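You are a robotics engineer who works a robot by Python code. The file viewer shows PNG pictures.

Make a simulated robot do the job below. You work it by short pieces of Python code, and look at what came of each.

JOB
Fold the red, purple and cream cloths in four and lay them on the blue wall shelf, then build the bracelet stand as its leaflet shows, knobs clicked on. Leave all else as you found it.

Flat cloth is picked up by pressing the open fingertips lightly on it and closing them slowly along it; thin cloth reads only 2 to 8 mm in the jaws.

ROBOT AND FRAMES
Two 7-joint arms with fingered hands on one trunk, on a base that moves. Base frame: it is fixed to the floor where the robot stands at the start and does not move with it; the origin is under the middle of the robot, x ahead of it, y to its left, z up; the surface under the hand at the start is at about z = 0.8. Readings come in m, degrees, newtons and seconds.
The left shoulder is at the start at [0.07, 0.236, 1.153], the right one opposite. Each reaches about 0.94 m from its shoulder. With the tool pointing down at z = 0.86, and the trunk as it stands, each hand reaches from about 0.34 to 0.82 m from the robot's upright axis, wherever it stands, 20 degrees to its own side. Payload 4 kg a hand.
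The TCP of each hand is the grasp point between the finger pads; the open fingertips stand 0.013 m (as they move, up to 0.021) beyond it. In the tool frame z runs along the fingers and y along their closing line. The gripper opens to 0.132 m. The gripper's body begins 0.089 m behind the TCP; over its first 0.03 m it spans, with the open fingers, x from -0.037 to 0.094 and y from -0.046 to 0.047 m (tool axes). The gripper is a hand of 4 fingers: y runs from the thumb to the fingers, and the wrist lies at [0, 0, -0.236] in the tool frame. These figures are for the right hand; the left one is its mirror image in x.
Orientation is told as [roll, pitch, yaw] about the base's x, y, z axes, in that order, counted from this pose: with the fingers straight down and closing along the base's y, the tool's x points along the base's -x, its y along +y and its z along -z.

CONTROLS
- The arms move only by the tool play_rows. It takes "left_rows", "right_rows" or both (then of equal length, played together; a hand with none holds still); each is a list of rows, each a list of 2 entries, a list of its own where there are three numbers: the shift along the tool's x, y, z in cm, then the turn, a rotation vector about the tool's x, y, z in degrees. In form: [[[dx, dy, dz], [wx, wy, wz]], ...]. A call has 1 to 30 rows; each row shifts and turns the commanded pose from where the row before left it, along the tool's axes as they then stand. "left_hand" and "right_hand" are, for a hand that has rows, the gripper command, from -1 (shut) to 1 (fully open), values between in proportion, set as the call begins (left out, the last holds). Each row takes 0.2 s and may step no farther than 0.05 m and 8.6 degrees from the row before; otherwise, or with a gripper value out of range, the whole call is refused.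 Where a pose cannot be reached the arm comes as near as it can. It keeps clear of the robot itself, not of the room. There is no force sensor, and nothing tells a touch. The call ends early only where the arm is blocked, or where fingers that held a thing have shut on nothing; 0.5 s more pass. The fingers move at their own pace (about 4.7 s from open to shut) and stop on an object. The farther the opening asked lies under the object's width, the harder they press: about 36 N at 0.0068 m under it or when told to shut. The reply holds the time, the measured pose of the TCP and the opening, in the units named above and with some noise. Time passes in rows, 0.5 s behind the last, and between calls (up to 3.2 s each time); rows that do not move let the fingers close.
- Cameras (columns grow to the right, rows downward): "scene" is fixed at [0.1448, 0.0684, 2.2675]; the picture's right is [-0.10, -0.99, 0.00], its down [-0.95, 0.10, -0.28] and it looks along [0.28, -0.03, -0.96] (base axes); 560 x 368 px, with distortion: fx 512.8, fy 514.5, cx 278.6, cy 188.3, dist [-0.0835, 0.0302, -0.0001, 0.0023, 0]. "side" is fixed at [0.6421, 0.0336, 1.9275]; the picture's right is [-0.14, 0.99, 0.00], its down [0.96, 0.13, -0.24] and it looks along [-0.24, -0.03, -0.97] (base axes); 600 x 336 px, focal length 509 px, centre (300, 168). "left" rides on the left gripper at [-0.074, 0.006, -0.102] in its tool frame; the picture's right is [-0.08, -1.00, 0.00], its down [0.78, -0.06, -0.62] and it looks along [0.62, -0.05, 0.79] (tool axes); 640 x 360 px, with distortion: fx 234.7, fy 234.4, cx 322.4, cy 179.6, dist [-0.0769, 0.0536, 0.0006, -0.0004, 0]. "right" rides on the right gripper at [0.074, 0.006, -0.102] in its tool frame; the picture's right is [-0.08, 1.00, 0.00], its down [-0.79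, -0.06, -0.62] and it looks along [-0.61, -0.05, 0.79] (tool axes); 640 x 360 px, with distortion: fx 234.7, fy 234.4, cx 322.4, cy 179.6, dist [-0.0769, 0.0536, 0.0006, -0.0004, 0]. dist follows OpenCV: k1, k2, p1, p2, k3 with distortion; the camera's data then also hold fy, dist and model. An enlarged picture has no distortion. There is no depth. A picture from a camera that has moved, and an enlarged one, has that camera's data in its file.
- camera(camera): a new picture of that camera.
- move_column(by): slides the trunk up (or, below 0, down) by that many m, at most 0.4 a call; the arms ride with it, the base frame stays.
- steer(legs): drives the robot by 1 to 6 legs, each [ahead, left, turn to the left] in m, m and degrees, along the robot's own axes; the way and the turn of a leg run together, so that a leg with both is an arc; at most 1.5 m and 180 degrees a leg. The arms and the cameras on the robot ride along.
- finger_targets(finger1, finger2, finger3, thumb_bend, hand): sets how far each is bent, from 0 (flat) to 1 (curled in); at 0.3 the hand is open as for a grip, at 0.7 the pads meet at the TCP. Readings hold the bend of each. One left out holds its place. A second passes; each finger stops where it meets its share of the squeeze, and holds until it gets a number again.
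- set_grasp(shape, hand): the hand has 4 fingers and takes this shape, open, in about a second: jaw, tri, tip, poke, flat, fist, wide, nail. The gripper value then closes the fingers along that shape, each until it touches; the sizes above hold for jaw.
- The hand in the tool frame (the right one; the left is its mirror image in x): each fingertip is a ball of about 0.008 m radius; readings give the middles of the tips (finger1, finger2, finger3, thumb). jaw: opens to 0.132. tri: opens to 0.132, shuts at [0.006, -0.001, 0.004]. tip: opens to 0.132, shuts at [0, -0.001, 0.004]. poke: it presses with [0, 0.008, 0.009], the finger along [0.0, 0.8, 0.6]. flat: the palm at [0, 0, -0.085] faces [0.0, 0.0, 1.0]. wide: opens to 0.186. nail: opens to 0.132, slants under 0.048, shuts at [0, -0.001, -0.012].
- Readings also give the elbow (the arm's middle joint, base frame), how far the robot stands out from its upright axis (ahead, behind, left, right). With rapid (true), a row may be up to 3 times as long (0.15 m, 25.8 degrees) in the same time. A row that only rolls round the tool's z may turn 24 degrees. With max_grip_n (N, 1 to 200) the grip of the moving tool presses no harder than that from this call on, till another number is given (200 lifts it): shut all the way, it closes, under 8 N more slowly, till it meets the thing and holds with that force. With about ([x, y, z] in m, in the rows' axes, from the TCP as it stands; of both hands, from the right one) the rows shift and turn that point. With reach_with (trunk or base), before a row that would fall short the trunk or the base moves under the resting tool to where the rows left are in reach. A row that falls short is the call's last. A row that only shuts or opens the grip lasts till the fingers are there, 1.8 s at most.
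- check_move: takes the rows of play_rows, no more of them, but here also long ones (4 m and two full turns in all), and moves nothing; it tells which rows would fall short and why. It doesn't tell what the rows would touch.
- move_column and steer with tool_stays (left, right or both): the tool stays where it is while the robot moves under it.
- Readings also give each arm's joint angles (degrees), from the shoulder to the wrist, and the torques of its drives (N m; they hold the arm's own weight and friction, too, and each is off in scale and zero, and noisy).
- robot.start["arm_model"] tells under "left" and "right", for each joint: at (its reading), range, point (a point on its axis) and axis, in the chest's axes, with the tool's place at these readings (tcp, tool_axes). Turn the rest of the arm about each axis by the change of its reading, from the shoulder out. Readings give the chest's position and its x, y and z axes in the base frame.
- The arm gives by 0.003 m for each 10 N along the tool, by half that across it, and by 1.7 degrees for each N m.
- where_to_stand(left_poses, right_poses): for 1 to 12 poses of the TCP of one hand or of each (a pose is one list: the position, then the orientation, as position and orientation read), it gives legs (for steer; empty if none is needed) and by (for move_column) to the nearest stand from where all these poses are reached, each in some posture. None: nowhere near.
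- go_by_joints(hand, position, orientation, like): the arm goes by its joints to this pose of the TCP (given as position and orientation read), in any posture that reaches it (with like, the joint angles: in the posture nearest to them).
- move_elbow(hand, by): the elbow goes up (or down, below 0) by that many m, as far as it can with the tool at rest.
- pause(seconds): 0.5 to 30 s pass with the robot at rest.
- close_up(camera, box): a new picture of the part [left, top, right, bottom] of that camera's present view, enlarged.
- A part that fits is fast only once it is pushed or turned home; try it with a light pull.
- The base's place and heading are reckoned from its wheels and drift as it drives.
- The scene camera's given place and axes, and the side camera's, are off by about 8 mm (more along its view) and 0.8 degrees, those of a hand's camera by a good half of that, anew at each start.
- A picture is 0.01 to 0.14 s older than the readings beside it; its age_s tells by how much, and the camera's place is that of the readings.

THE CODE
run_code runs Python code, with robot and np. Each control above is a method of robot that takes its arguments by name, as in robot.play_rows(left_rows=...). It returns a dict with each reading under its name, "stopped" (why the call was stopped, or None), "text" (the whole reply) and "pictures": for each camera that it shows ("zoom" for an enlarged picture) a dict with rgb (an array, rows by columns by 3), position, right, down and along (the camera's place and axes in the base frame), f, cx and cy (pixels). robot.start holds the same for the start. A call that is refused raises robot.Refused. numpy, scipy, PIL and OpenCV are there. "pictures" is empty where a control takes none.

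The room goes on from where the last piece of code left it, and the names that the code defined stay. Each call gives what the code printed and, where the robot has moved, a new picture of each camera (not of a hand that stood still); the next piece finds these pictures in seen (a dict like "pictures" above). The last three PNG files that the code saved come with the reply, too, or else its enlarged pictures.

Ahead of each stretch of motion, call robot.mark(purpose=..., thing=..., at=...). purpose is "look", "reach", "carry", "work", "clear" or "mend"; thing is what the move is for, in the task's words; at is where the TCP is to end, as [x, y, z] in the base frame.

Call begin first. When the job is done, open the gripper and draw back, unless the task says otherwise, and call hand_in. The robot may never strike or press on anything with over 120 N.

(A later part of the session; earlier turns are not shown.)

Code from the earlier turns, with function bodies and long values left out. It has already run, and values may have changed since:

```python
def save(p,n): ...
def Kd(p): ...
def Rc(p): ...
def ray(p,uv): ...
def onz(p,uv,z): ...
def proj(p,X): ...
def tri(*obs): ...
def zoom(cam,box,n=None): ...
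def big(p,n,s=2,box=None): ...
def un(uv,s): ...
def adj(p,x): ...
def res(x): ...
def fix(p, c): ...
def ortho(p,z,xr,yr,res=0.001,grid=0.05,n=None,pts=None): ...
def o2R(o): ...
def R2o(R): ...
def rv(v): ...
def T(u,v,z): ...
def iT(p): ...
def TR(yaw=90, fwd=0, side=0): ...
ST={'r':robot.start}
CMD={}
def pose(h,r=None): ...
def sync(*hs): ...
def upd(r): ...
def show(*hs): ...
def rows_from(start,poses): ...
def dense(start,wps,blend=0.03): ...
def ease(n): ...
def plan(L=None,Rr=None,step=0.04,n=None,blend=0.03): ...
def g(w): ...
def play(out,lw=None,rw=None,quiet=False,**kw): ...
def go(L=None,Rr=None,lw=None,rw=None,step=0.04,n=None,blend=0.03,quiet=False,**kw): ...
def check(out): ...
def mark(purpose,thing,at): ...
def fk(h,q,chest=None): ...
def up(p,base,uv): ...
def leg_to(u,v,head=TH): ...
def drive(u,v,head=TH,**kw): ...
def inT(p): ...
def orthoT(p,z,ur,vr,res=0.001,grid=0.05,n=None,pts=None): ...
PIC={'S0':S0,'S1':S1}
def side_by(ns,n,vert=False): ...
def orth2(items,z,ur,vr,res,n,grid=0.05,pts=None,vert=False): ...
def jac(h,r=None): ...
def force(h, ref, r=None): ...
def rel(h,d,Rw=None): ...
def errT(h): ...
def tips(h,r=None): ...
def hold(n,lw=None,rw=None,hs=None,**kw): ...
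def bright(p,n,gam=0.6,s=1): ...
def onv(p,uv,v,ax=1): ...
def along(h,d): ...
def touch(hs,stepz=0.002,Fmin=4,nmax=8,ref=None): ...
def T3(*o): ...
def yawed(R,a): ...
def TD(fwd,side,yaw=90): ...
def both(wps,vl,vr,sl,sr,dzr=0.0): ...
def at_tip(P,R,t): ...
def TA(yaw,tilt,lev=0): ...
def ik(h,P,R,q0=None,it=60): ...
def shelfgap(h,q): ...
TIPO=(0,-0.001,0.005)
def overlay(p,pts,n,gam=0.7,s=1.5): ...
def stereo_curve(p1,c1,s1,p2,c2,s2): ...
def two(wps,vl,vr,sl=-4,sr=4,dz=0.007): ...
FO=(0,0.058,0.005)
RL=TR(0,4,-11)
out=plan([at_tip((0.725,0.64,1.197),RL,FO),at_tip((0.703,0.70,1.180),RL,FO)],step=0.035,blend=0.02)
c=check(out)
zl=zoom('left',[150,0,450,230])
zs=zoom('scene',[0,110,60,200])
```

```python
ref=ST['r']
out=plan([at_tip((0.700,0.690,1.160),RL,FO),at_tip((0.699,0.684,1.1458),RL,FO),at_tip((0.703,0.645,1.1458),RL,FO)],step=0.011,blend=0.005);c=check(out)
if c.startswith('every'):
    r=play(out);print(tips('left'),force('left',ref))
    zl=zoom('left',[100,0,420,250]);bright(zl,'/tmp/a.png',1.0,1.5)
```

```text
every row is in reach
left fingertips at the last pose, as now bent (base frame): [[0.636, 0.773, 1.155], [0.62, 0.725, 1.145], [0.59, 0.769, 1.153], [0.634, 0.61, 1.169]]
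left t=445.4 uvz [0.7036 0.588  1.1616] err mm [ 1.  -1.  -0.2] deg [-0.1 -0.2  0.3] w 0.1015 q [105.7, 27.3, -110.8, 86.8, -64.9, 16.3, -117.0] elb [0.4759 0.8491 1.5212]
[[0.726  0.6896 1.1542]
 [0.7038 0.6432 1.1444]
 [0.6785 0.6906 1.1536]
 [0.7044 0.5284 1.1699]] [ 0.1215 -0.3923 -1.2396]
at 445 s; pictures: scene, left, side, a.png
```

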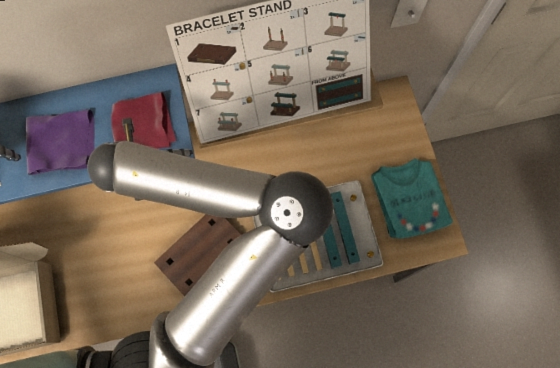

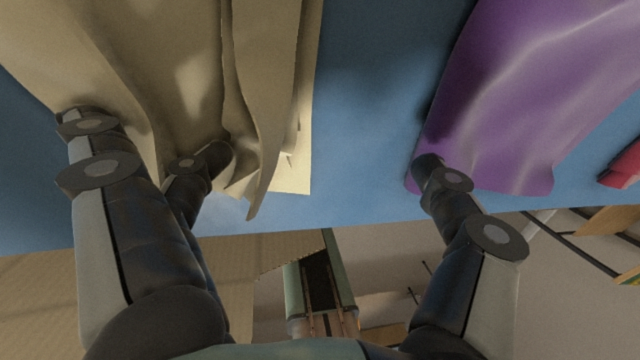

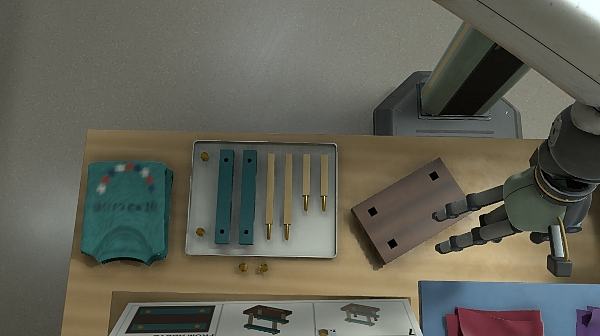

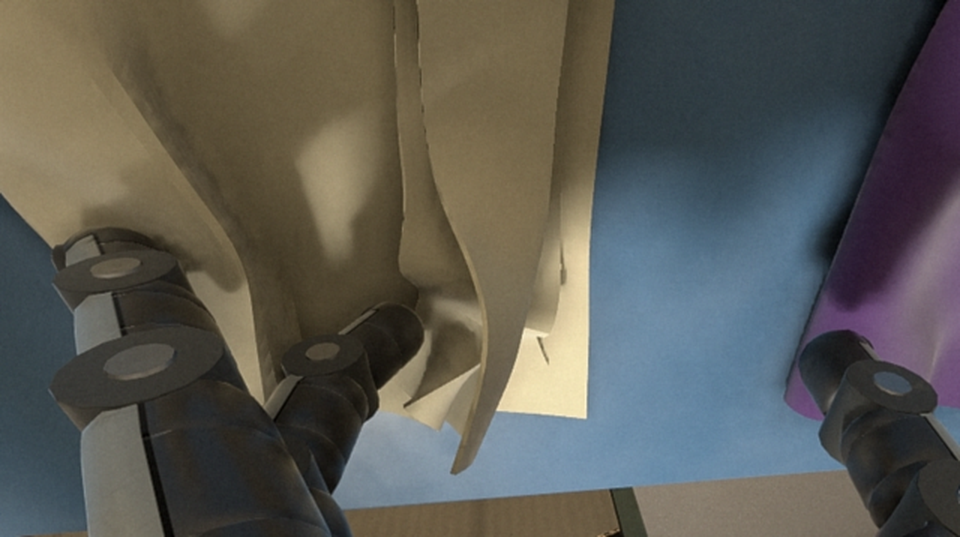

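```python
out=plan([at_tip((0.712,0.612,1.148),RL,FO),at_tip((0.74,0.595,1.150),RL,FO),at_tip((0.785,0.585,1.152),TR(0,8,-11),FO),at_tip((0.79,0.57,1.165),TR(0,8,-11),FO),at_tip((0.77,0.60,1.205),TR(0,8,-9),FO)],step=0.014,blend=0.01);c=check(out)
if c.startswith('every'):
    r=play(out);print(tips('left'),force('left',ref))
    zl=zoom('left',[60,0,420,270]);bright(zl,'/tmp/a.png',1.0,1.5)
```

```text
every row is in reach
left fingertips at the last pose, as now bent (base frame): [[0.706, 0.737, 1.217], [0.692, 0.689, 1.204], [0.661, 0.732, 1.212], [0.706, 0.573, 1.224]]
left t=448.7 uvz [0.7701 0.5429 1.2189] err mm [ 0.8 -0.6 -0.1] deg [-0.3 -0.2 -0. ] w 0.1015 q [109.4, 13.7, -112.0, 67.6, -67.9, 22.3, -121.5] elb [0.4905 0.77   1.547 ]
[[0.7921 0.6448 1.2164]
 [0.771  0.5986 1.2035]
 [0.7448 0.6455 1.2125]
 [0.7707 0.483  1.2253]] [-0.6677 -2.3261 -2.9849]
at 449 s; pictures: scene, left, side, a.png
```

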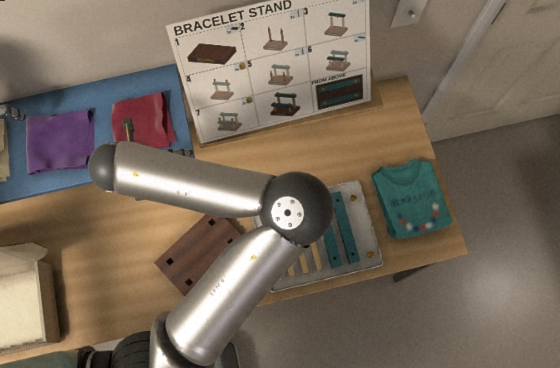

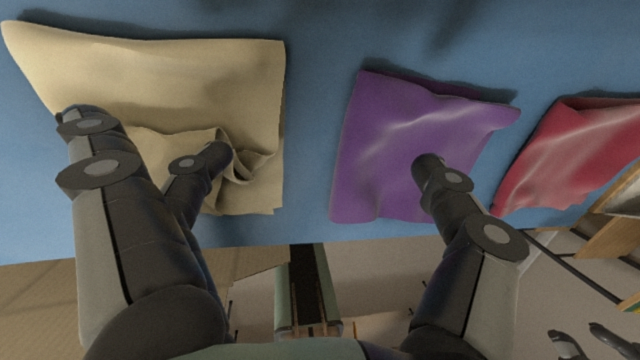

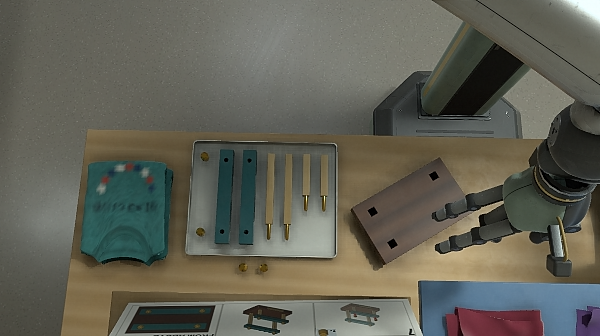

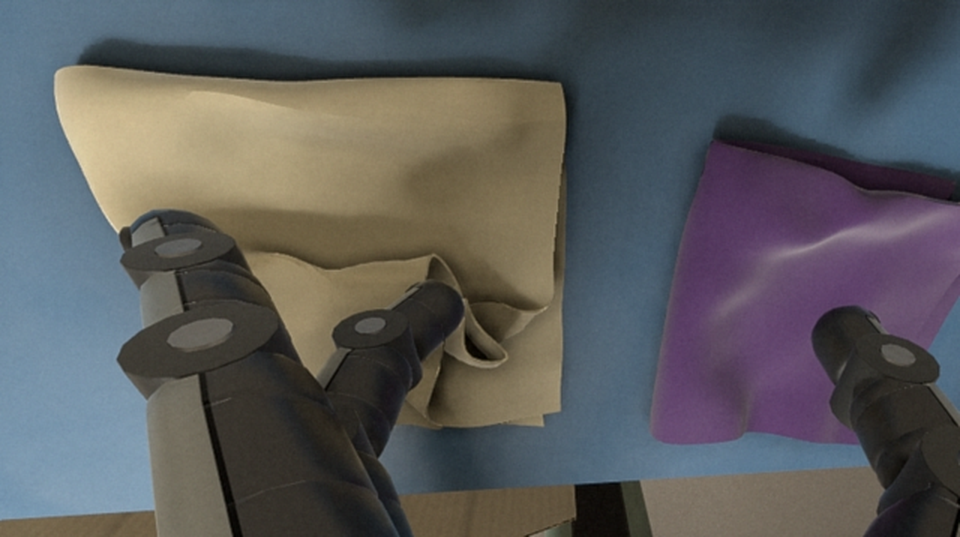

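```python
mark('mend','cream cloth',T(0.75,0.65,1.22))
PIC['H2']=zl
r=go([(T(0.735,0.648,1.225),TR(0,8,0))],step=0.04)
zl=zoom('left',[180,0,500,240]);bright(zl,'/tmp/a.png',1.0,1.5)
orth2([zl],1.145,(0.63,0.85),(0.54,0.78),0.0003,'/tmp/b.png',0.02)
zs=zoom('scene',[0,110,60,200]);bright(zs,'/tmp/c.png',1.0,1.6)
```

```text
left t=449.8 uvz [0.7344 0.6479 1.2247] err mm [-0.6 -0.1 -0.3] deg [-0.3 -0.  -0.1] w 0.1015 q [115.4, 23.9, -116.7, 81.6, -72.6, 18.4, -122.7] elb [0.4658 0.8312 1.5721]
at 450 s; pictures: scene, left, side, a.png, b.png, c.png
```

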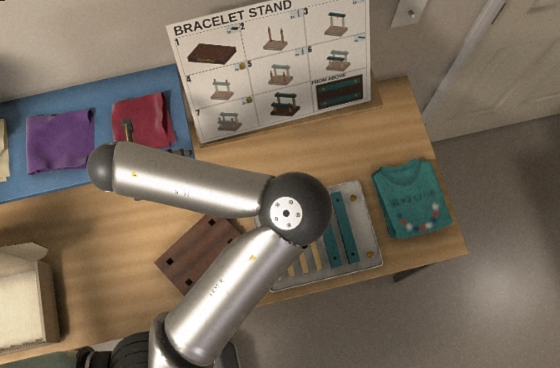

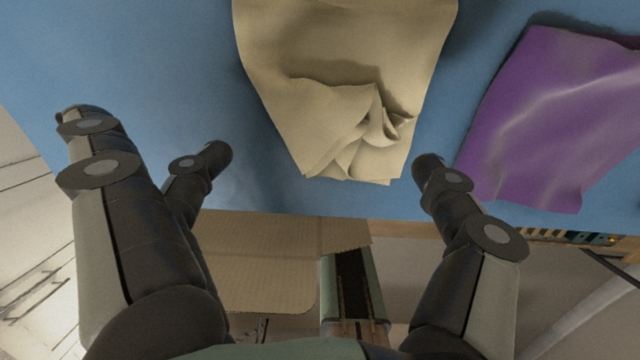

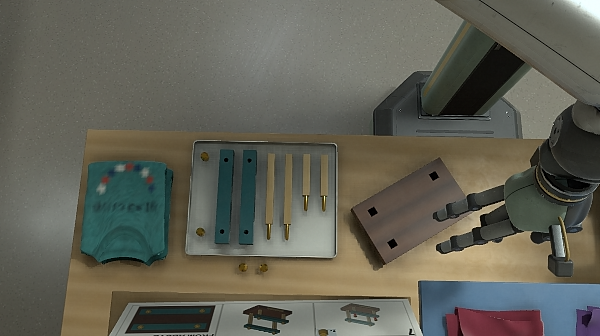

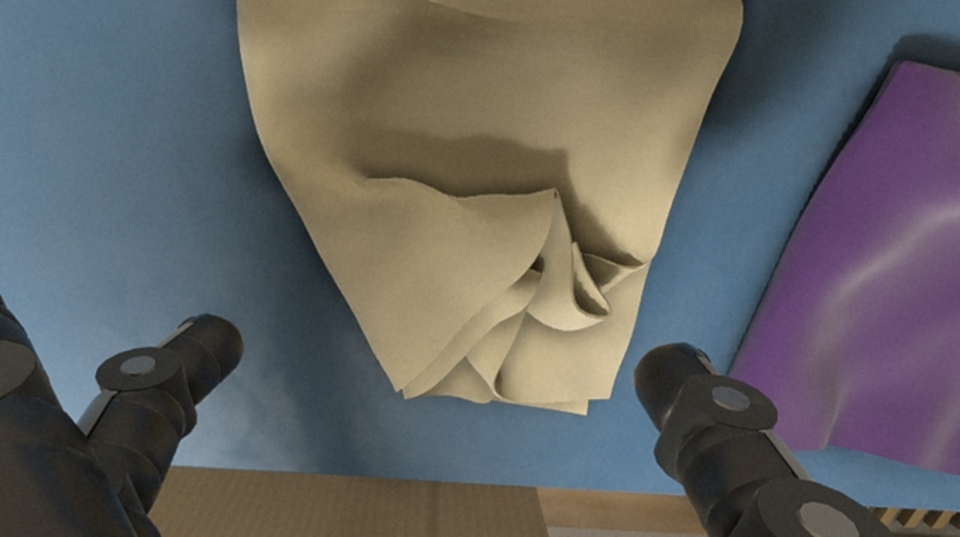

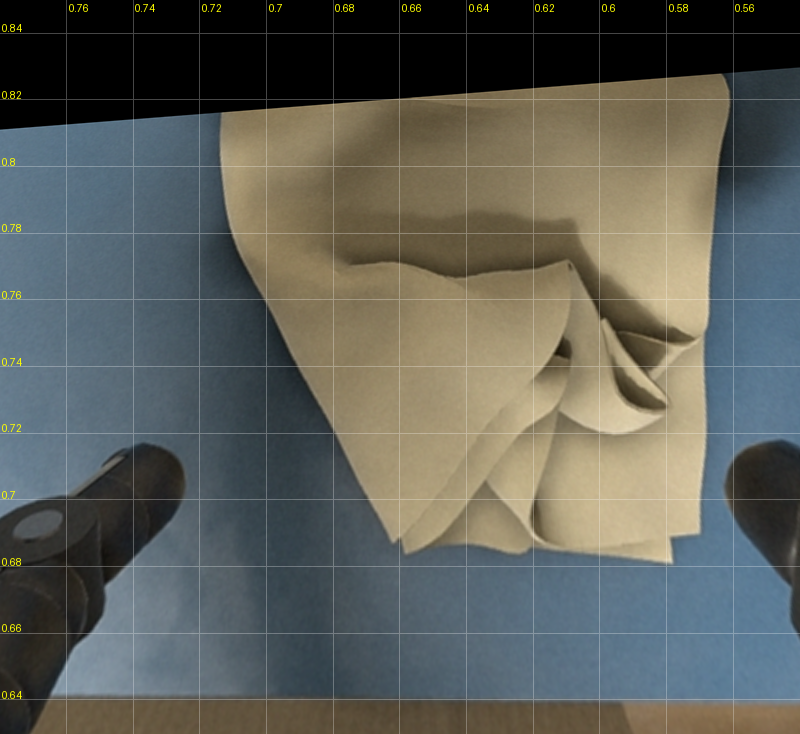

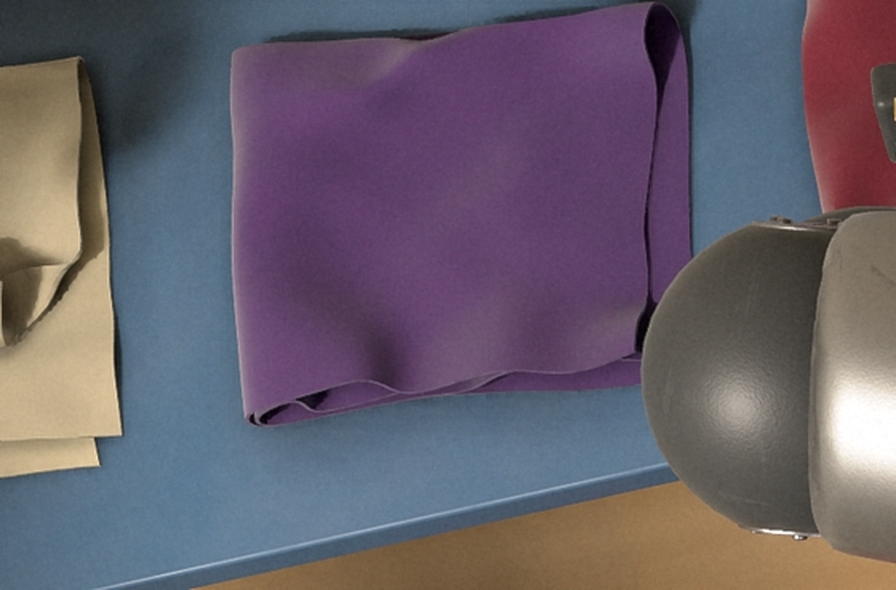

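```python
H2=PIC['H2'];PIC['H3']=zl
for nm,a,b in(('apex',(557,189),(433,254)),('roll',(609,318),(508,362)),('C',(575,242),(465,298)),('E',(648,261),(548,306)),('c3',(611,399),(560,412)),('c1',(587,415),(543,427)),('w',(497,400),(432,426)),('ridge',(450,196),(325,268))):
    print(nm,end=' ');T3((zl,un(a,1.5)),(H2,un(b,1.5)))
z2=zoom('left',[285,60,435,200]);bright(z2,'/tmp/a.png',1.3,1.5)
```

```text
apex [0.7723 0.6101 1.151 ] [0.0003, 0.0003]
roll [0.7313 0.585  1.1613] [0.0008, 0.0008]
C [0.7554 0.6005 1.152 ] [0.0006, 0.0006]
E [0.7484 0.5685 1.1432] [0.0008, 0.0008]
c3 [0.6828 0.5635 1.1327] [0.0003, 0.0003]
c1 [0.6732 0.5725 1.1324] [0.0004, 0.0004]
w [0.6919 0.6206 1.1535] [0.0011, 0.0011]
ridge [0.7678 0.6462 1.1551] [0.0005, 0.0005]
at 450 s; pictures: a.png
```

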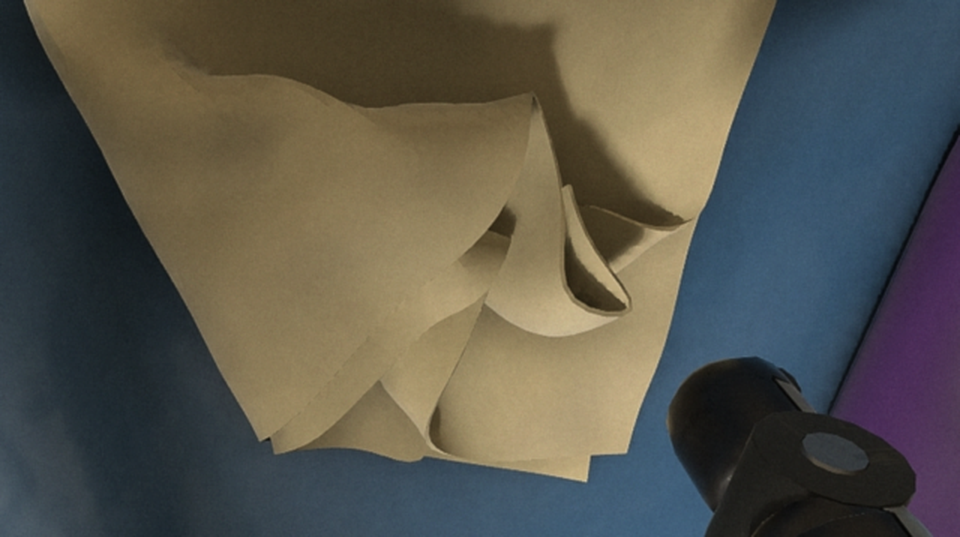

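```python
RL=TA(127,0,-1.0)
out=plan([(T(0.715,0.648,1.22),TR(65,4,0)),at_tip((0.708,0.647,1.19),RL,TIPO)],n=14,blend=0.02);c=check(out)
mark('mend','cream cloth',T(0.69,0.705,1.16))
if c.startswith('every'):
    r=play(out,lw=0.04);t=tips('left');print(t)
    zl=zoom('left',[180,40,480,260]);overlay(zl,[(t[1],'red'),(t[3],'red'),((t[1][0],t[1][1],1.135),'lime'),((t[3][0],t[3][1],1.145),'lime'),((0.772,0.610,1.151),'cyan'),((0.7313,0.585,1.1613),'cyan'),((0.692,0.6206,1.1535),'cyan')],'/tmp/a.png',1.0)
```

```text
every row is in reach
left fingertips at the last pose, as now bent (base frame): [[0.535, 0.673, 1.204], [0.582, 0.687, 1.188], [0.565, 0.639, 1.206], [0.667, 0.769, 1.192]]
Traceback (most recent call last):
  File "code175", line 6, in <module>
    r=play(out,lw=0.04);t=tips('left');print(t)
  File "code7", line 82, in play
    r=upd(robot.play_rows(**a))
          ~~~~~~~~~~~~~~~^^^^^
Refused: row 3 steps farther than a row can; nothing moved
at 450 s; pictures: scene, side
```

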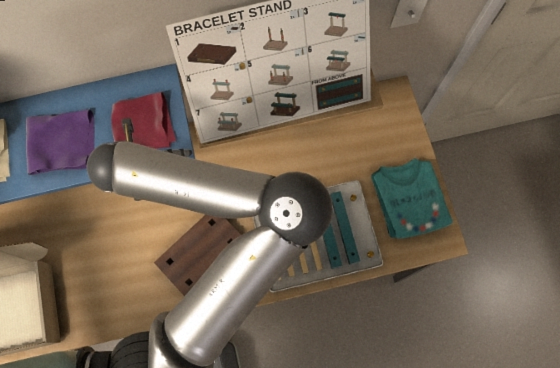

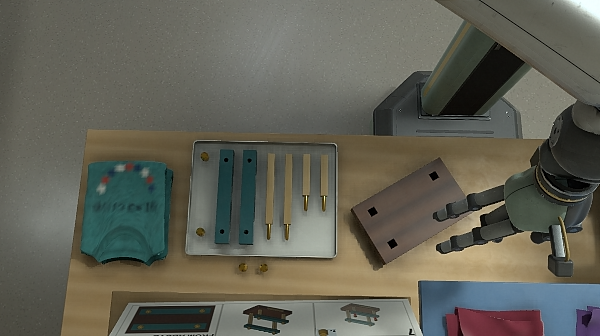

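```python
out=plan([(T(0.715,0.648,1.22),TR(65,4,0)),at_tip((0.708,0.647,1.19),RL,TIPO)],step=0.045,blend=0.02);print(len(out['left']));c=check(out)
if c.startswith('every'):
    r=play(out,lw=0.04);t=tips('left');print(t)
    zl=zoom('left',[180,40,480,260]);overlay(zl,[(t[1],'red'),(t[3],'red'),((t[1][0],t[1][1],1.135),'lime'),((t[3][0],t[3][1],1.145),'lime'),((0.772,0.610,1.151),'cyan'),((0.7313,0.585,1.1613),'cyan'),((0.692,0.6206,1.1535),'cyan')],'/tmp/a.png',1.0)
```

```text
19
every row is in reach
left fingertips at the last pose, as now bent (base frame): [[0.535, 0.674, 1.204], [0.582, 0.687, 1.188], [0.566, 0.639, 1.206], [0.667, 0.769, 1.192]]
left t=453.9 uvz [0.7077 0.6465 1.1945] err mm [ 0.5  0.1 -0.5] deg [ 0.3 -0.3  0.1] w 0.0394 q [113.5, 21.8, -119.1, 80.8, -73.7, 23.1, 4.5] elb [0.4733 0.8195 1.5631]
[[0.6117 0.6025 1.2051]
 [0.6845 0.6291 1.1889]
 [0.6398 0.5664 1.2039]
 [0.7321 0.6645 1.1918]]
at 454 s; pictures: scene, left, side, a.png
```

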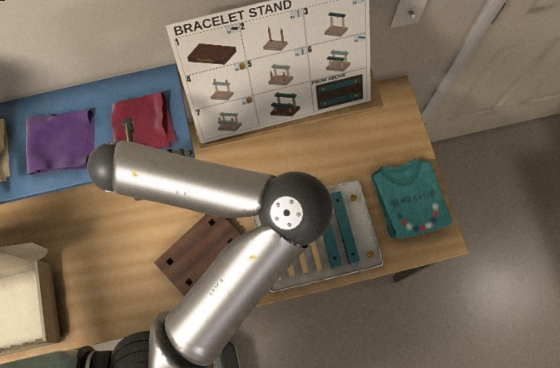

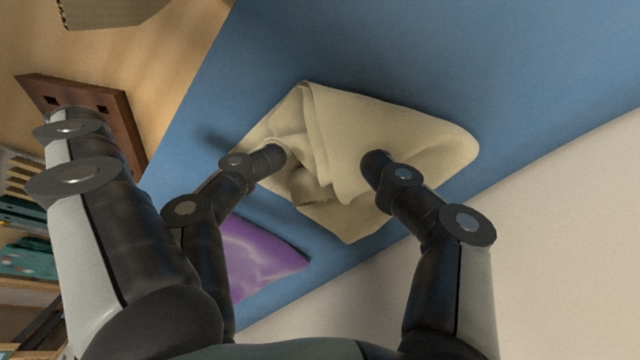

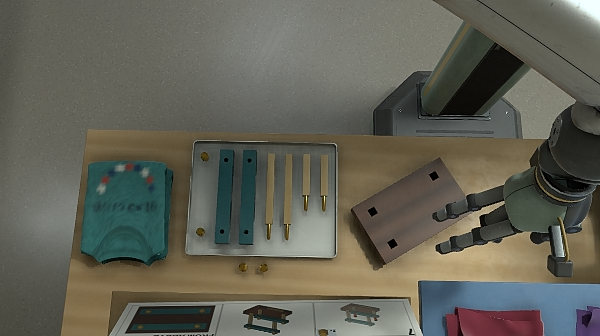

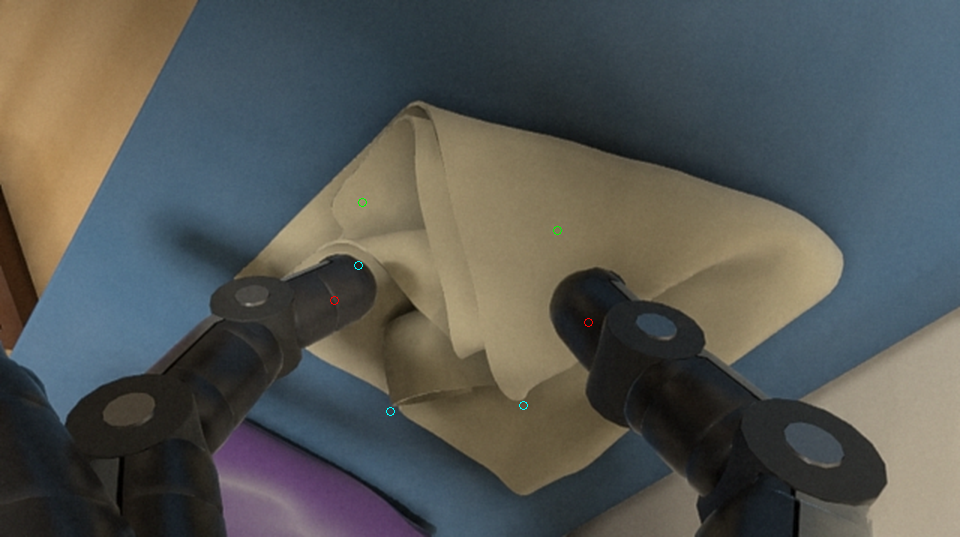

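```python
PIC['H4']=zl;H3=PIC['H3']
print('ply4');E4=stereo_curve(zl,[(443,160),(455,215),(470,280),(487,345)],1.5,H3,[(402,390),(440,345),(470,318),(510,283),(540,250),(553,215)],1.5)
print('ply3');E3=stereo_curve(zl,[(415,150),(418,180),(428,232),(443,300)],1.5,H3,[(405,398),(440,378),(466,355),(490,330),(525,308),(540,285)],1.5)
print('corner');T3((zl,un((415,103),1.5)),(H3,un((400,392),1.5)))
print('crease');
for uv in((520,125),(620,155),(720,180),(800,210)): print(iT(onz(zl,un(uv,1.5),1.145)))
```

```text
ply4
(443, 160) [0.691 0.66  1.15 ] [0.0001, 0.0001]
(455, 215) [0.705 0.648 1.145] [0.0, 0.0]
(470, 280) [0.722 0.636 1.149] [0.0, 0.0]
(487, 345) [0.738 0.626 1.159] [0.0, 0.0]
ply3
(415, 150) [0.685 0.654 1.142] [0.0, 0.0]
(418, 180) [0.691 0.649 1.145] [0.0, 0.0]
(428, 232) [0.702 0.641 1.15 ] [0.0, 0.0]
(443, 300) [0.721 0.625 1.149] [0.0, 0.0]
corner
[0.6791 0.6612 1.1304] [0.0002, 0.0002]
crease
[0.7016 0.6789 1.145 ]
[0.7282 0.6914 1.145 ]
[0.7556 0.7058 1.145 ]
[0.7818 0.7164 1.145 ]
at 454 s; pictures: none, as the robot has not moved
```

```python
RL=TA(136,0,-7.0);FO2=(0,0.028,0.005);ref=ST['r']
out=plan([at_tip((0.682,0.631,1.162),RL,FO2),at_tip((0.683,0.632,1.1435),RL,FO2),at_tip((0.694,0.644,1.1435),RL,FO2)],step=0.01,blend=0.004);c=check(out)
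if c.startswith('every'):
    r=play(out);t=tips('left');print(t,force('left',ref))
    zl=zoom('left',[180,40,480,260]);bright(zl,'/tmp/a.png',1.0,1.5)
```

```text
every row is in reach
left fingertips at the last pose, as now bent (base frame): [[0.547, 0.676, 1.152], [0.611, 0.724, 1.143], [0.584, 0.649, 1.151], [0.645, 0.769, 1.152]]
left t=456.6 uvz [0.7135 0.6632 1.152 ] err mm [ 0.7 -0.4  0.1] deg [-0.1 -0.1  0.2] w 0.0394 q [109.5, 22.6, -119.6, 83.3, -72.1, 13.4, 15.6] elb [0.4801 0.8244 1.5399]
[[0.6254 0.6042 1.1524]
 [0.6939 0.6428 1.1436]
 [0.6589 0.5731 1.1514]
 [0.7349 0.6849 1.1523]] [-0.4354  0.5594  1.9681]
at 457 s; pictures: scene, left, side, a.png
```

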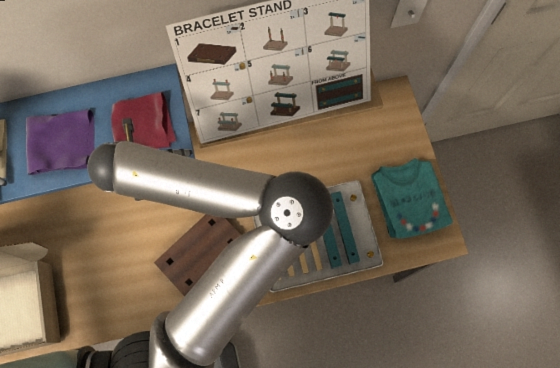

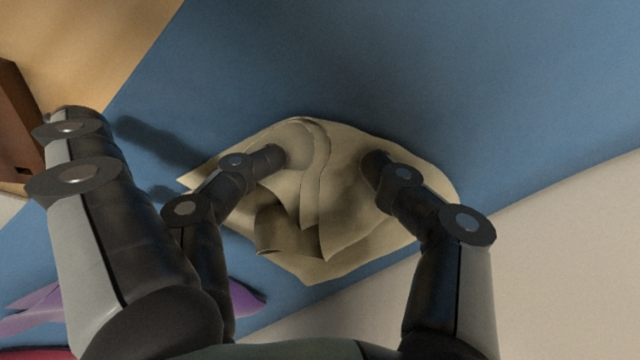

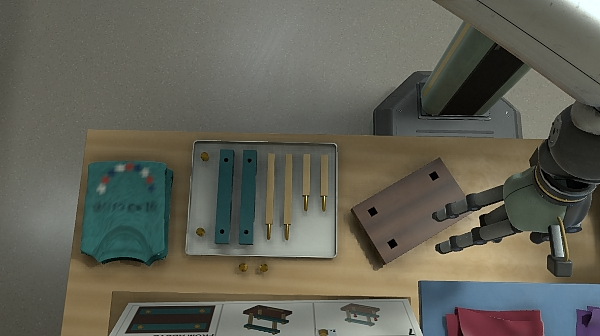

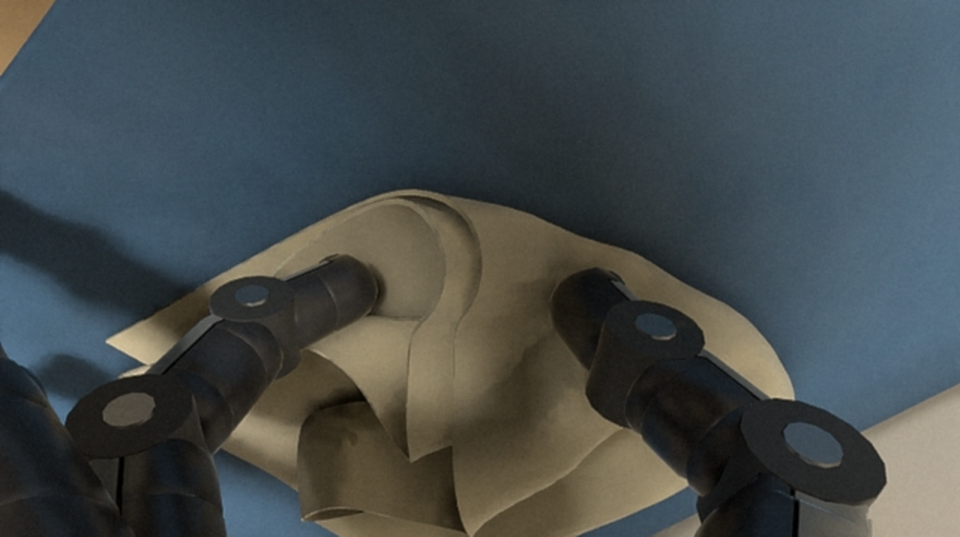

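```python
for nm,uv,z in(('c1',(107,342),1.132),('NL',(412,190),1.134),('e3',(445,270),1.15),('e4',(482,265),1.152),('e3b',(410,340),1.15),('e4b',(455,340),1.152),('apex',(470,535),1.152),('roll',(302,518),1.161),('crease',(600,243),1.14),('crease2',(720,300),1.14)): print(nm,iT(onz(zl,un(uv,1.5),z)))
zs=zoom('scene',[0,110,60,200]);bright(zs,'/tmp/c.png',1.0,1.6)
```

```text
c1 [0.668  0.5866 1.132 ]
NL [0.6895 0.6718 1.134 ]
e3 [0.702  0.6688 1.15  ]
e4 [0.7054 0.676  1.152 ]
e3b [0.7108 0.6505 1.15  ]
e4b [0.7169 0.6589 1.152 ]
apex [0.7824 0.6108 1.152 ]
roll [0.7284 0.5943 1.161 ]
crease [0.7271 0.6972 1.14  ]
crease2 [0.7648 0.7128 1.14  ]
at 457 s; pictures: c.png
```

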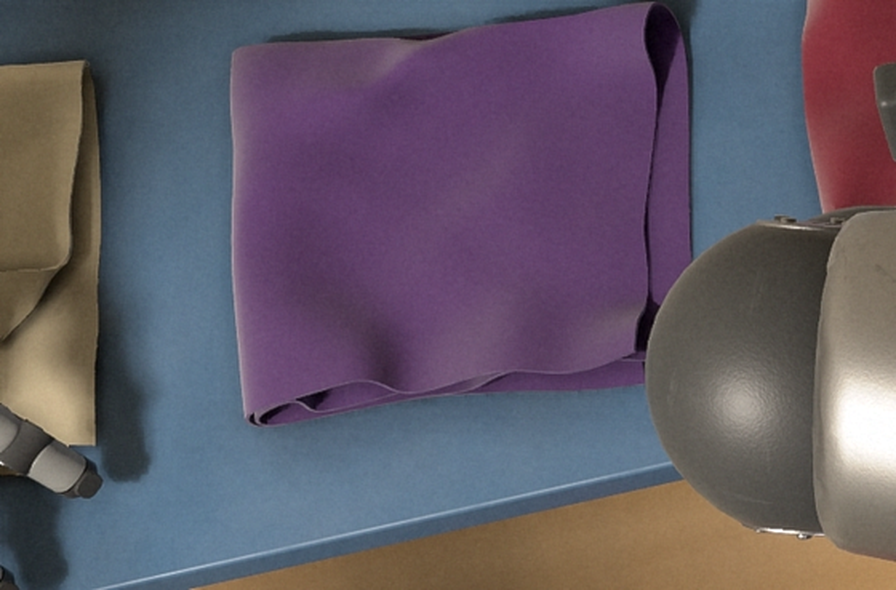

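```python
p,R=CMD['left'];TO=np.array([0,-0.03,0.004]);th=p+R@TO;RL=TA(136,0,-4.0)
r=go([(th-RL@TO,RL)],n=2,quiet=True)
r=hold(9,lw=0.0,max_grip_n=20)
t=tips('left');print(t,force('left',ref),r['left_bend'])
zl=zoom('left',[180,40,480,260]);bright(zl,'/tmp/a.png',1.0,1.5)
```

```text
left t=461.3 uvz [0.7137 0.6638 1.1533] err mm [ 0.8  0.2 -0.2] deg [ 0.1 -0.1  0.1] w 0.0 q [109.2, 23.0, -119.3, 81.0, -72.2, 16.6, 13.2] elb [0.4793 0.8267 1.5379]
[[0.6436 0.6245 1.1446]
 [0.7086 0.6585 1.1465]
 [0.6766 0.5917 1.1445]
 [0.7209 0.6721 1.149 ]] [0.2223 0.6324 1.1415] [0.26, 0.7, 0.26, 0.7]
at 461 s; pictures: scene, left, side, a.png
```

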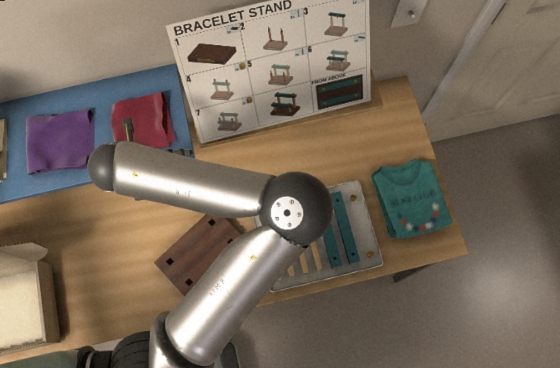

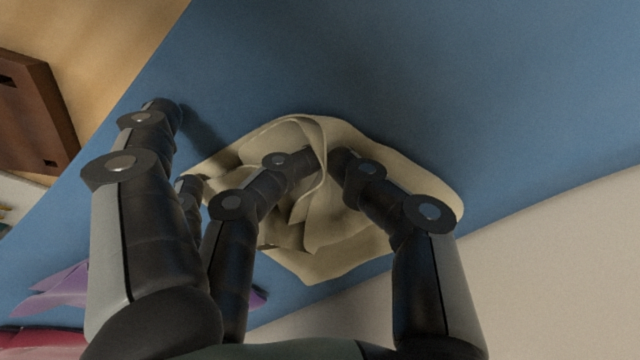

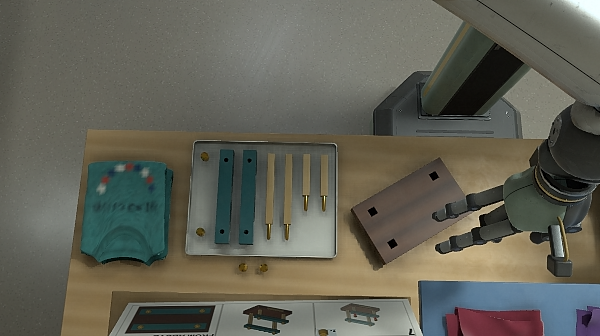

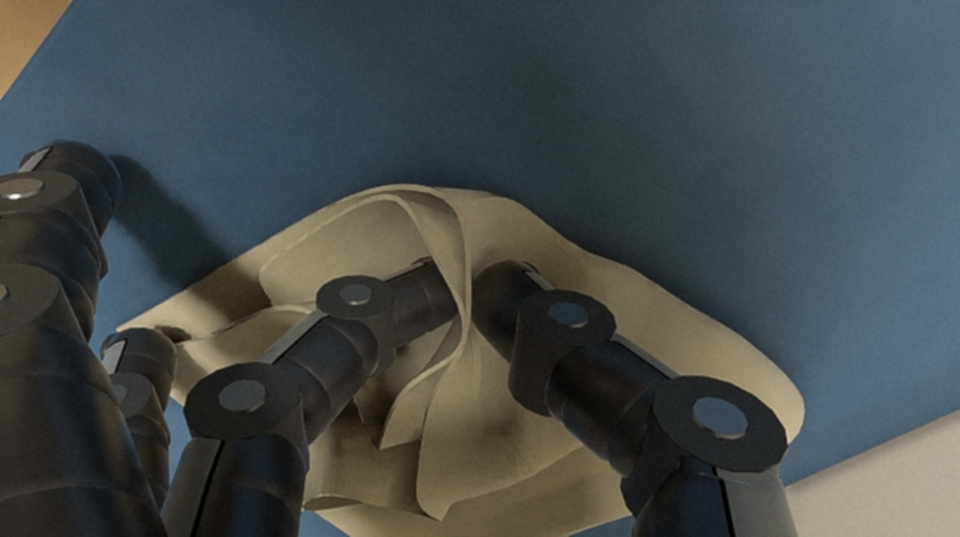

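```python
out=plan([at_tip((0.712,0.667,1.163),TA(138,0,6),TIPO),at_tip((0.705,0.69,1.168),TA(142,0,10),TIPO),at_tip((0.698,0.716,1.162),TA(146,0,12),TIPO)],step=0.012,blend=0.008);c=check(out)
if c.startswith('every'):
    r=play(out);t=tips('left');print(t,force('left',ref))
    zl=zoom('left',[140,60,500,320]);bright(zl,'/tmp/a.png',1.0,1.5)
    zs=zoom('scene',[0,110,60,200]);bright(zs,'/tmp/c.png',1.0,1.6)
```

```text
every row is in reach
left fingertips at the last pose, as now bent (base frame): [[0.551, 0.737, 1.18], [0.602, 0.788, 1.162], [0.592, 0.716, 1.18], [0.611, 0.804, 1.16]]
left t=464.6 uvz [0.6987 0.7154 1.1672] err mm [ 0.7 -0.7  0.1] deg [ 0.1 -0.3 -0.2] w 0.0 q [108.7, 31.9, -119.3, 74.4, -73.7, 31.9, 8.0] elb [0.4603 0.8765 1.5283]
[[0.6371 0.6666 1.1789]
 [0.6937 0.708  1.1626]
 [0.6743 0.6389 1.1789]
 [0.7039 0.7227 1.1597]] [0.6711 1.4741 0.5093]
at 465 s; pictures: scene, left, side, a.png, c.png
```

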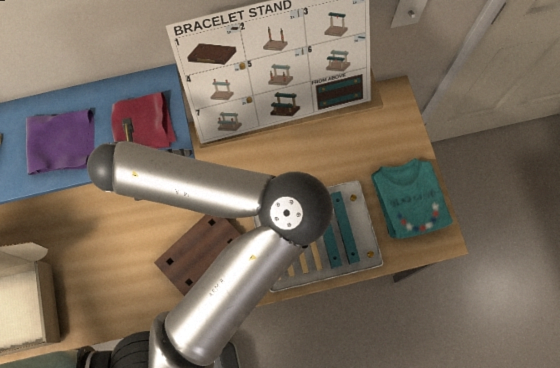

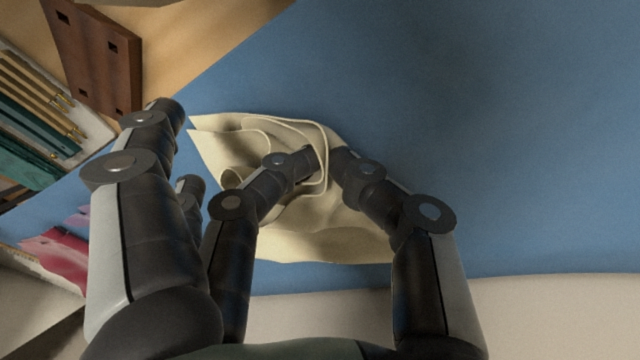

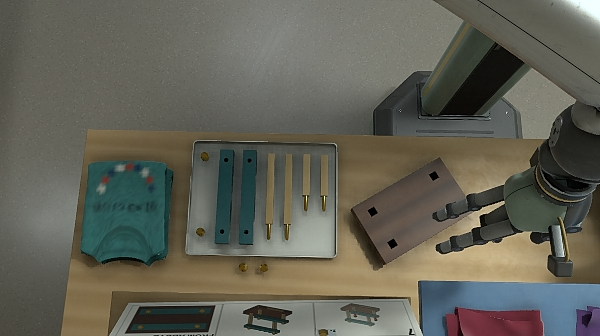

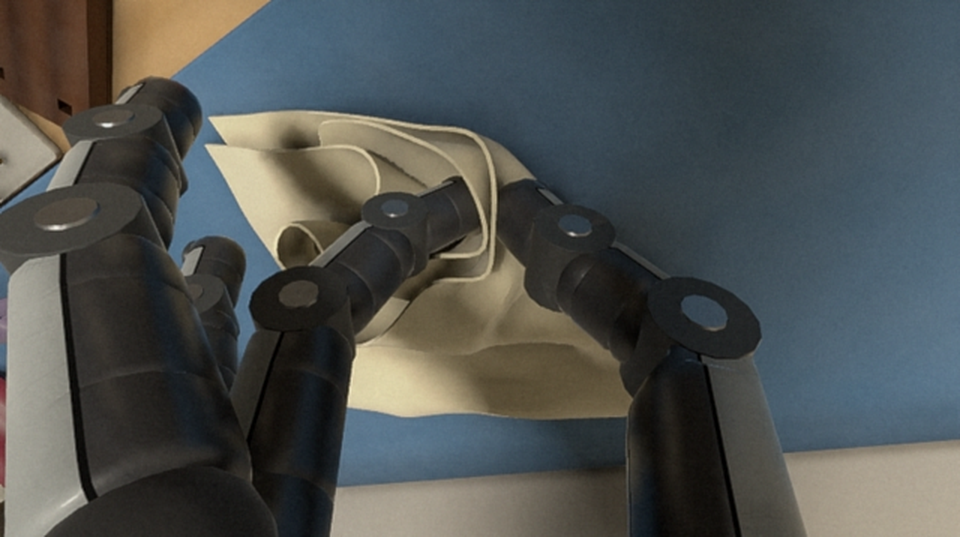

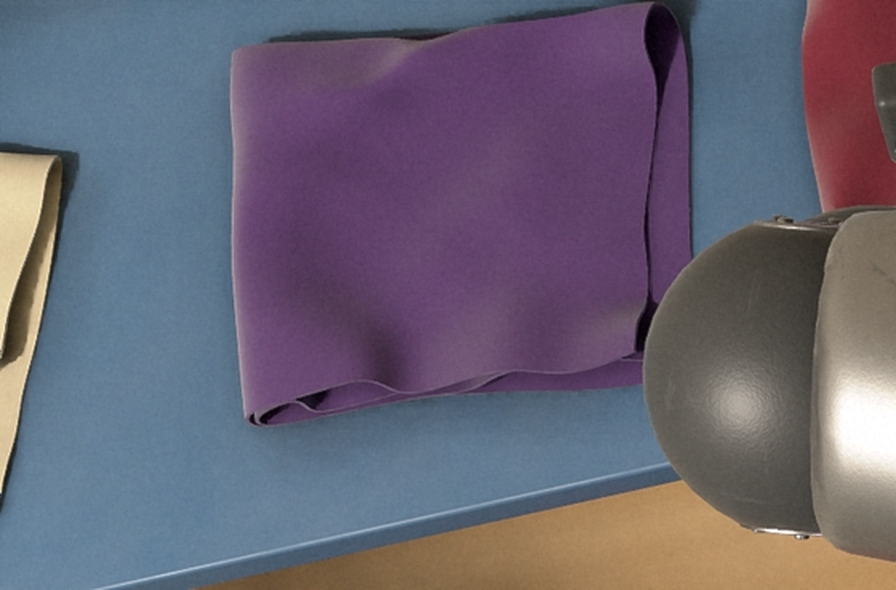

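```python
PIC['H5']=zl;zsf=fix(zs,'scene')
for nm,uv,z in(('c1',(208,117),1.132),('c3',(205,144),1.134),('c2?',(322,125),1.136),('wave',(378,180),1.148),('roll',(285,228),1.16),('r3',(275,262),1.134),('far',(400,416),1.145),('far2',(620,416),1.145),('NL',(470,130),1.15)): print(nm,iT(onz(zl,un(uv,1.5),z)))
for uv,z in(((58,157),1.145),((0,492),1.132)): print('sc',iT(onz(zsf,un(uv,1.6),z)))
orth2([zl],1.136,(0.60,0.85),(0.54,0.80),0.0003,'/tmp/b.png',0.02)
```

```text
c1 [0.6381 0.6274 1.132 ]
c3 [0.6446 0.6195 1.134 ]
c2? [0.6585 0.6686 1.136 ]
wave [0.6793 0.6826 1.148 ]
roll [0.6774 0.6507 1.16  ]
r3 [0.6965 0.6041 1.134 ]
far [0.7912 0.6083 1.145 ]
far2 [0.8136 0.7108 1.145 ]
NL [0.677  0.7188 1.15  ]
sc [0.7769 0.5922 1.145 ]
sc [0.6568 0.628  1.132 ]
at 465 s; pictures: b.png
```

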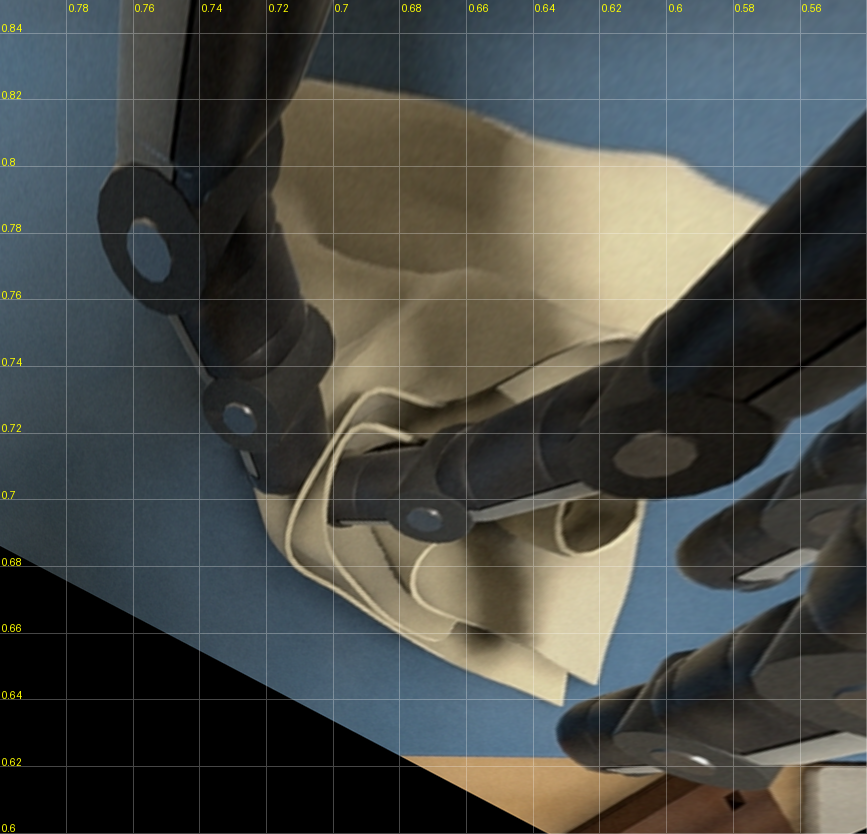

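```python
out=plan([at_tip((0.700,0.727,1.156),TA(140,0,8),TIPO)],step=0.01);c=check(out)
r=play(out,quiet=True)
r=hold(6,lw=0.036,quiet=True)
out=plan([rel('left',[-0.006,-0.008,0.012]),at_tip((0.712,0.685,1.195),TA(118,0,0),TIPO)],step=0.02,blend=0.008);c=check(out)
if c.startswith('every'):
    r=play(out);t=tips('left');print(t)
    zl=zoom('left',[170,60,490,300]);bright(zl,'/tmp/a.png',1.0,1.5)
    orth2([zl],1.145,(0.60,0.85),(0.54,0.80),0.0003,'/tmp/b.png',0.02)
```

```text
every row is in reach
left fingertips at the last pose, as now bent (base frame): [[0.545, 0.754, 1.168], [0.602, 0.8, 1.155], [0.584, 0.728, 1.168], [0.612, 0.814, 1.155]]
every row is in reach
left fingertips at the last pose, as now bent (base frame): [[0.526, 0.726, 1.212], [0.602, 0.751, 1.195], [0.552, 0.688, 1.212], [0.646, 0.782, 1.196]]
left t=470.4 uvz [0.7113 0.6831 1.1997] err mm [ 0.1 -1.4 -0.3] deg [-0.2  0.1  0.1] w 0.0373 q [114.8, 25.0, -121.7, 79.3, -73.7, 25.8, -9.6] elb [0.4657 0.8385 1.5661]
[[0.6108 0.6552 1.2119]
 [0.6885 0.6707 1.1953]
 [0.6315 0.6144 1.2115]
 [0.7359 0.6961 1.1956]]
at 470 s; pictures: scene, left, side, a.png, b.png
```

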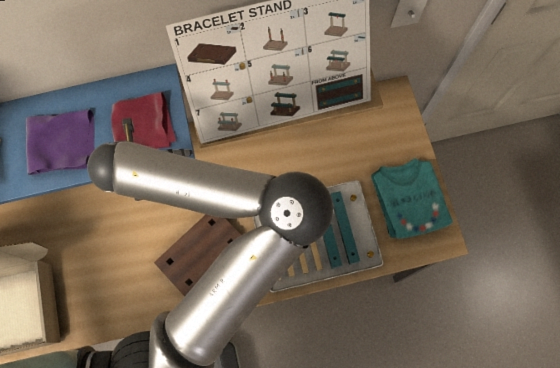

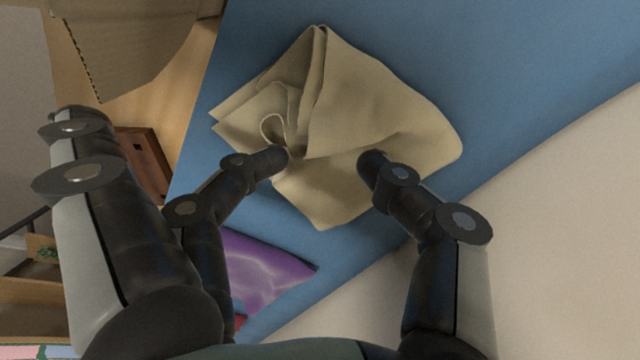

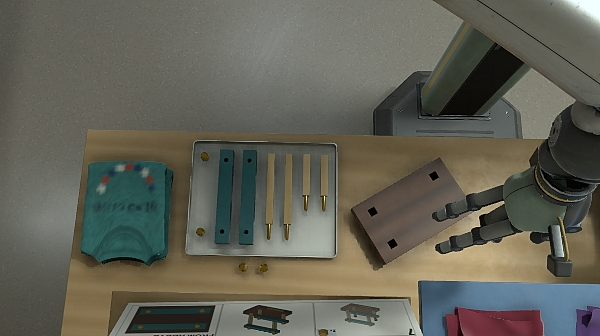

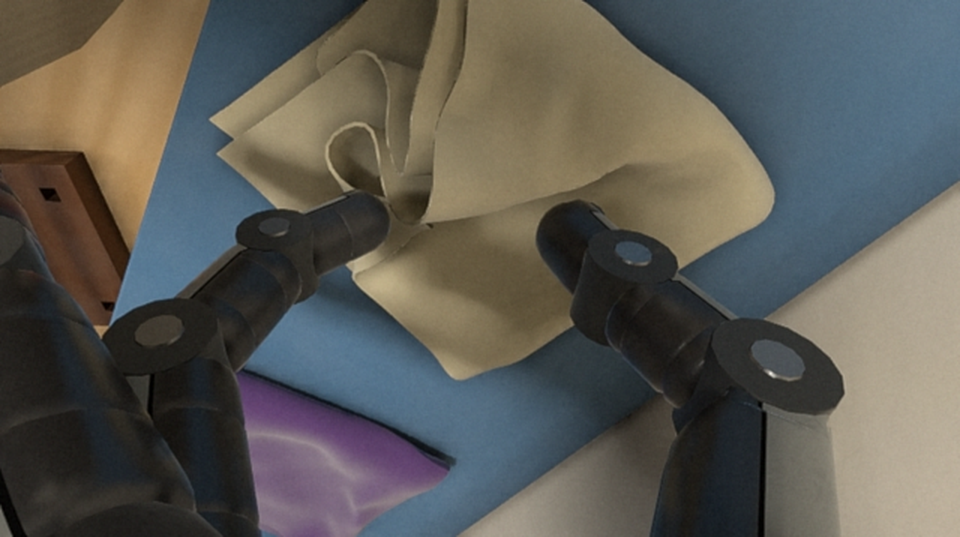

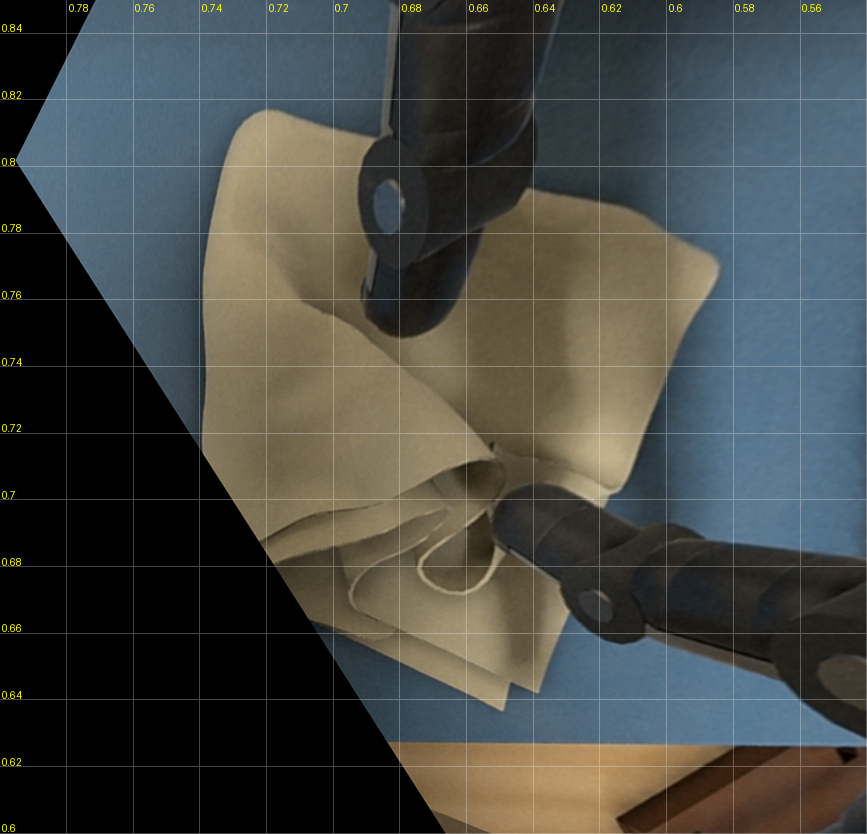

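```python
PIC['H6']=zl
RL=TA(106,0,-5.0);FO2=(0,0.027,0.005);ref=ST['r']
out=plan([at_tip((0.668,0.706,1.168),RL,FO2),at_tip((0.669,0.705,1.1465),RL,FO2),at_tip((0.677,0.698,1.1465),RL,FO2)],step=0.012,blend=0.004);c=check(out)
if c.startswith('every'):
    r=play(out);t=tips('left');print(t,force('left',ref))
    zl=zoom('left',[180,40,480,260]);bright(zl,'/tmp/a.png',1.0,1.5)
```

```text
every row is in reach
left fingertips at the last pose, as now bent (base frame): [[0.508, 0.766, 1.157], [0.588, 0.775, 1.147], [0.525, 0.723, 1.157], [0.638, 0.796, 1.152]]
left t=473.1 uvz [0.7026 0.7043 1.1536] err mm [ 0.1 -1.  -0.2] deg [-0.1 -0.1 -0.1] w 0.0373 q [113.8, 30.2, -125.0, 89.3, -65.9, 15.6, -16.1] elb [0.456  0.8691 1.5531]
[[0.5978 0.6981 1.1564]
 [0.6782 0.6972 1.1468]
 [0.6095 0.6538 1.1559]
 [0.7297 0.7118 1.1521]] [0.0876 0.4466 0.423 ]
at 473 s; pictures: scene, left, side, a.png
```

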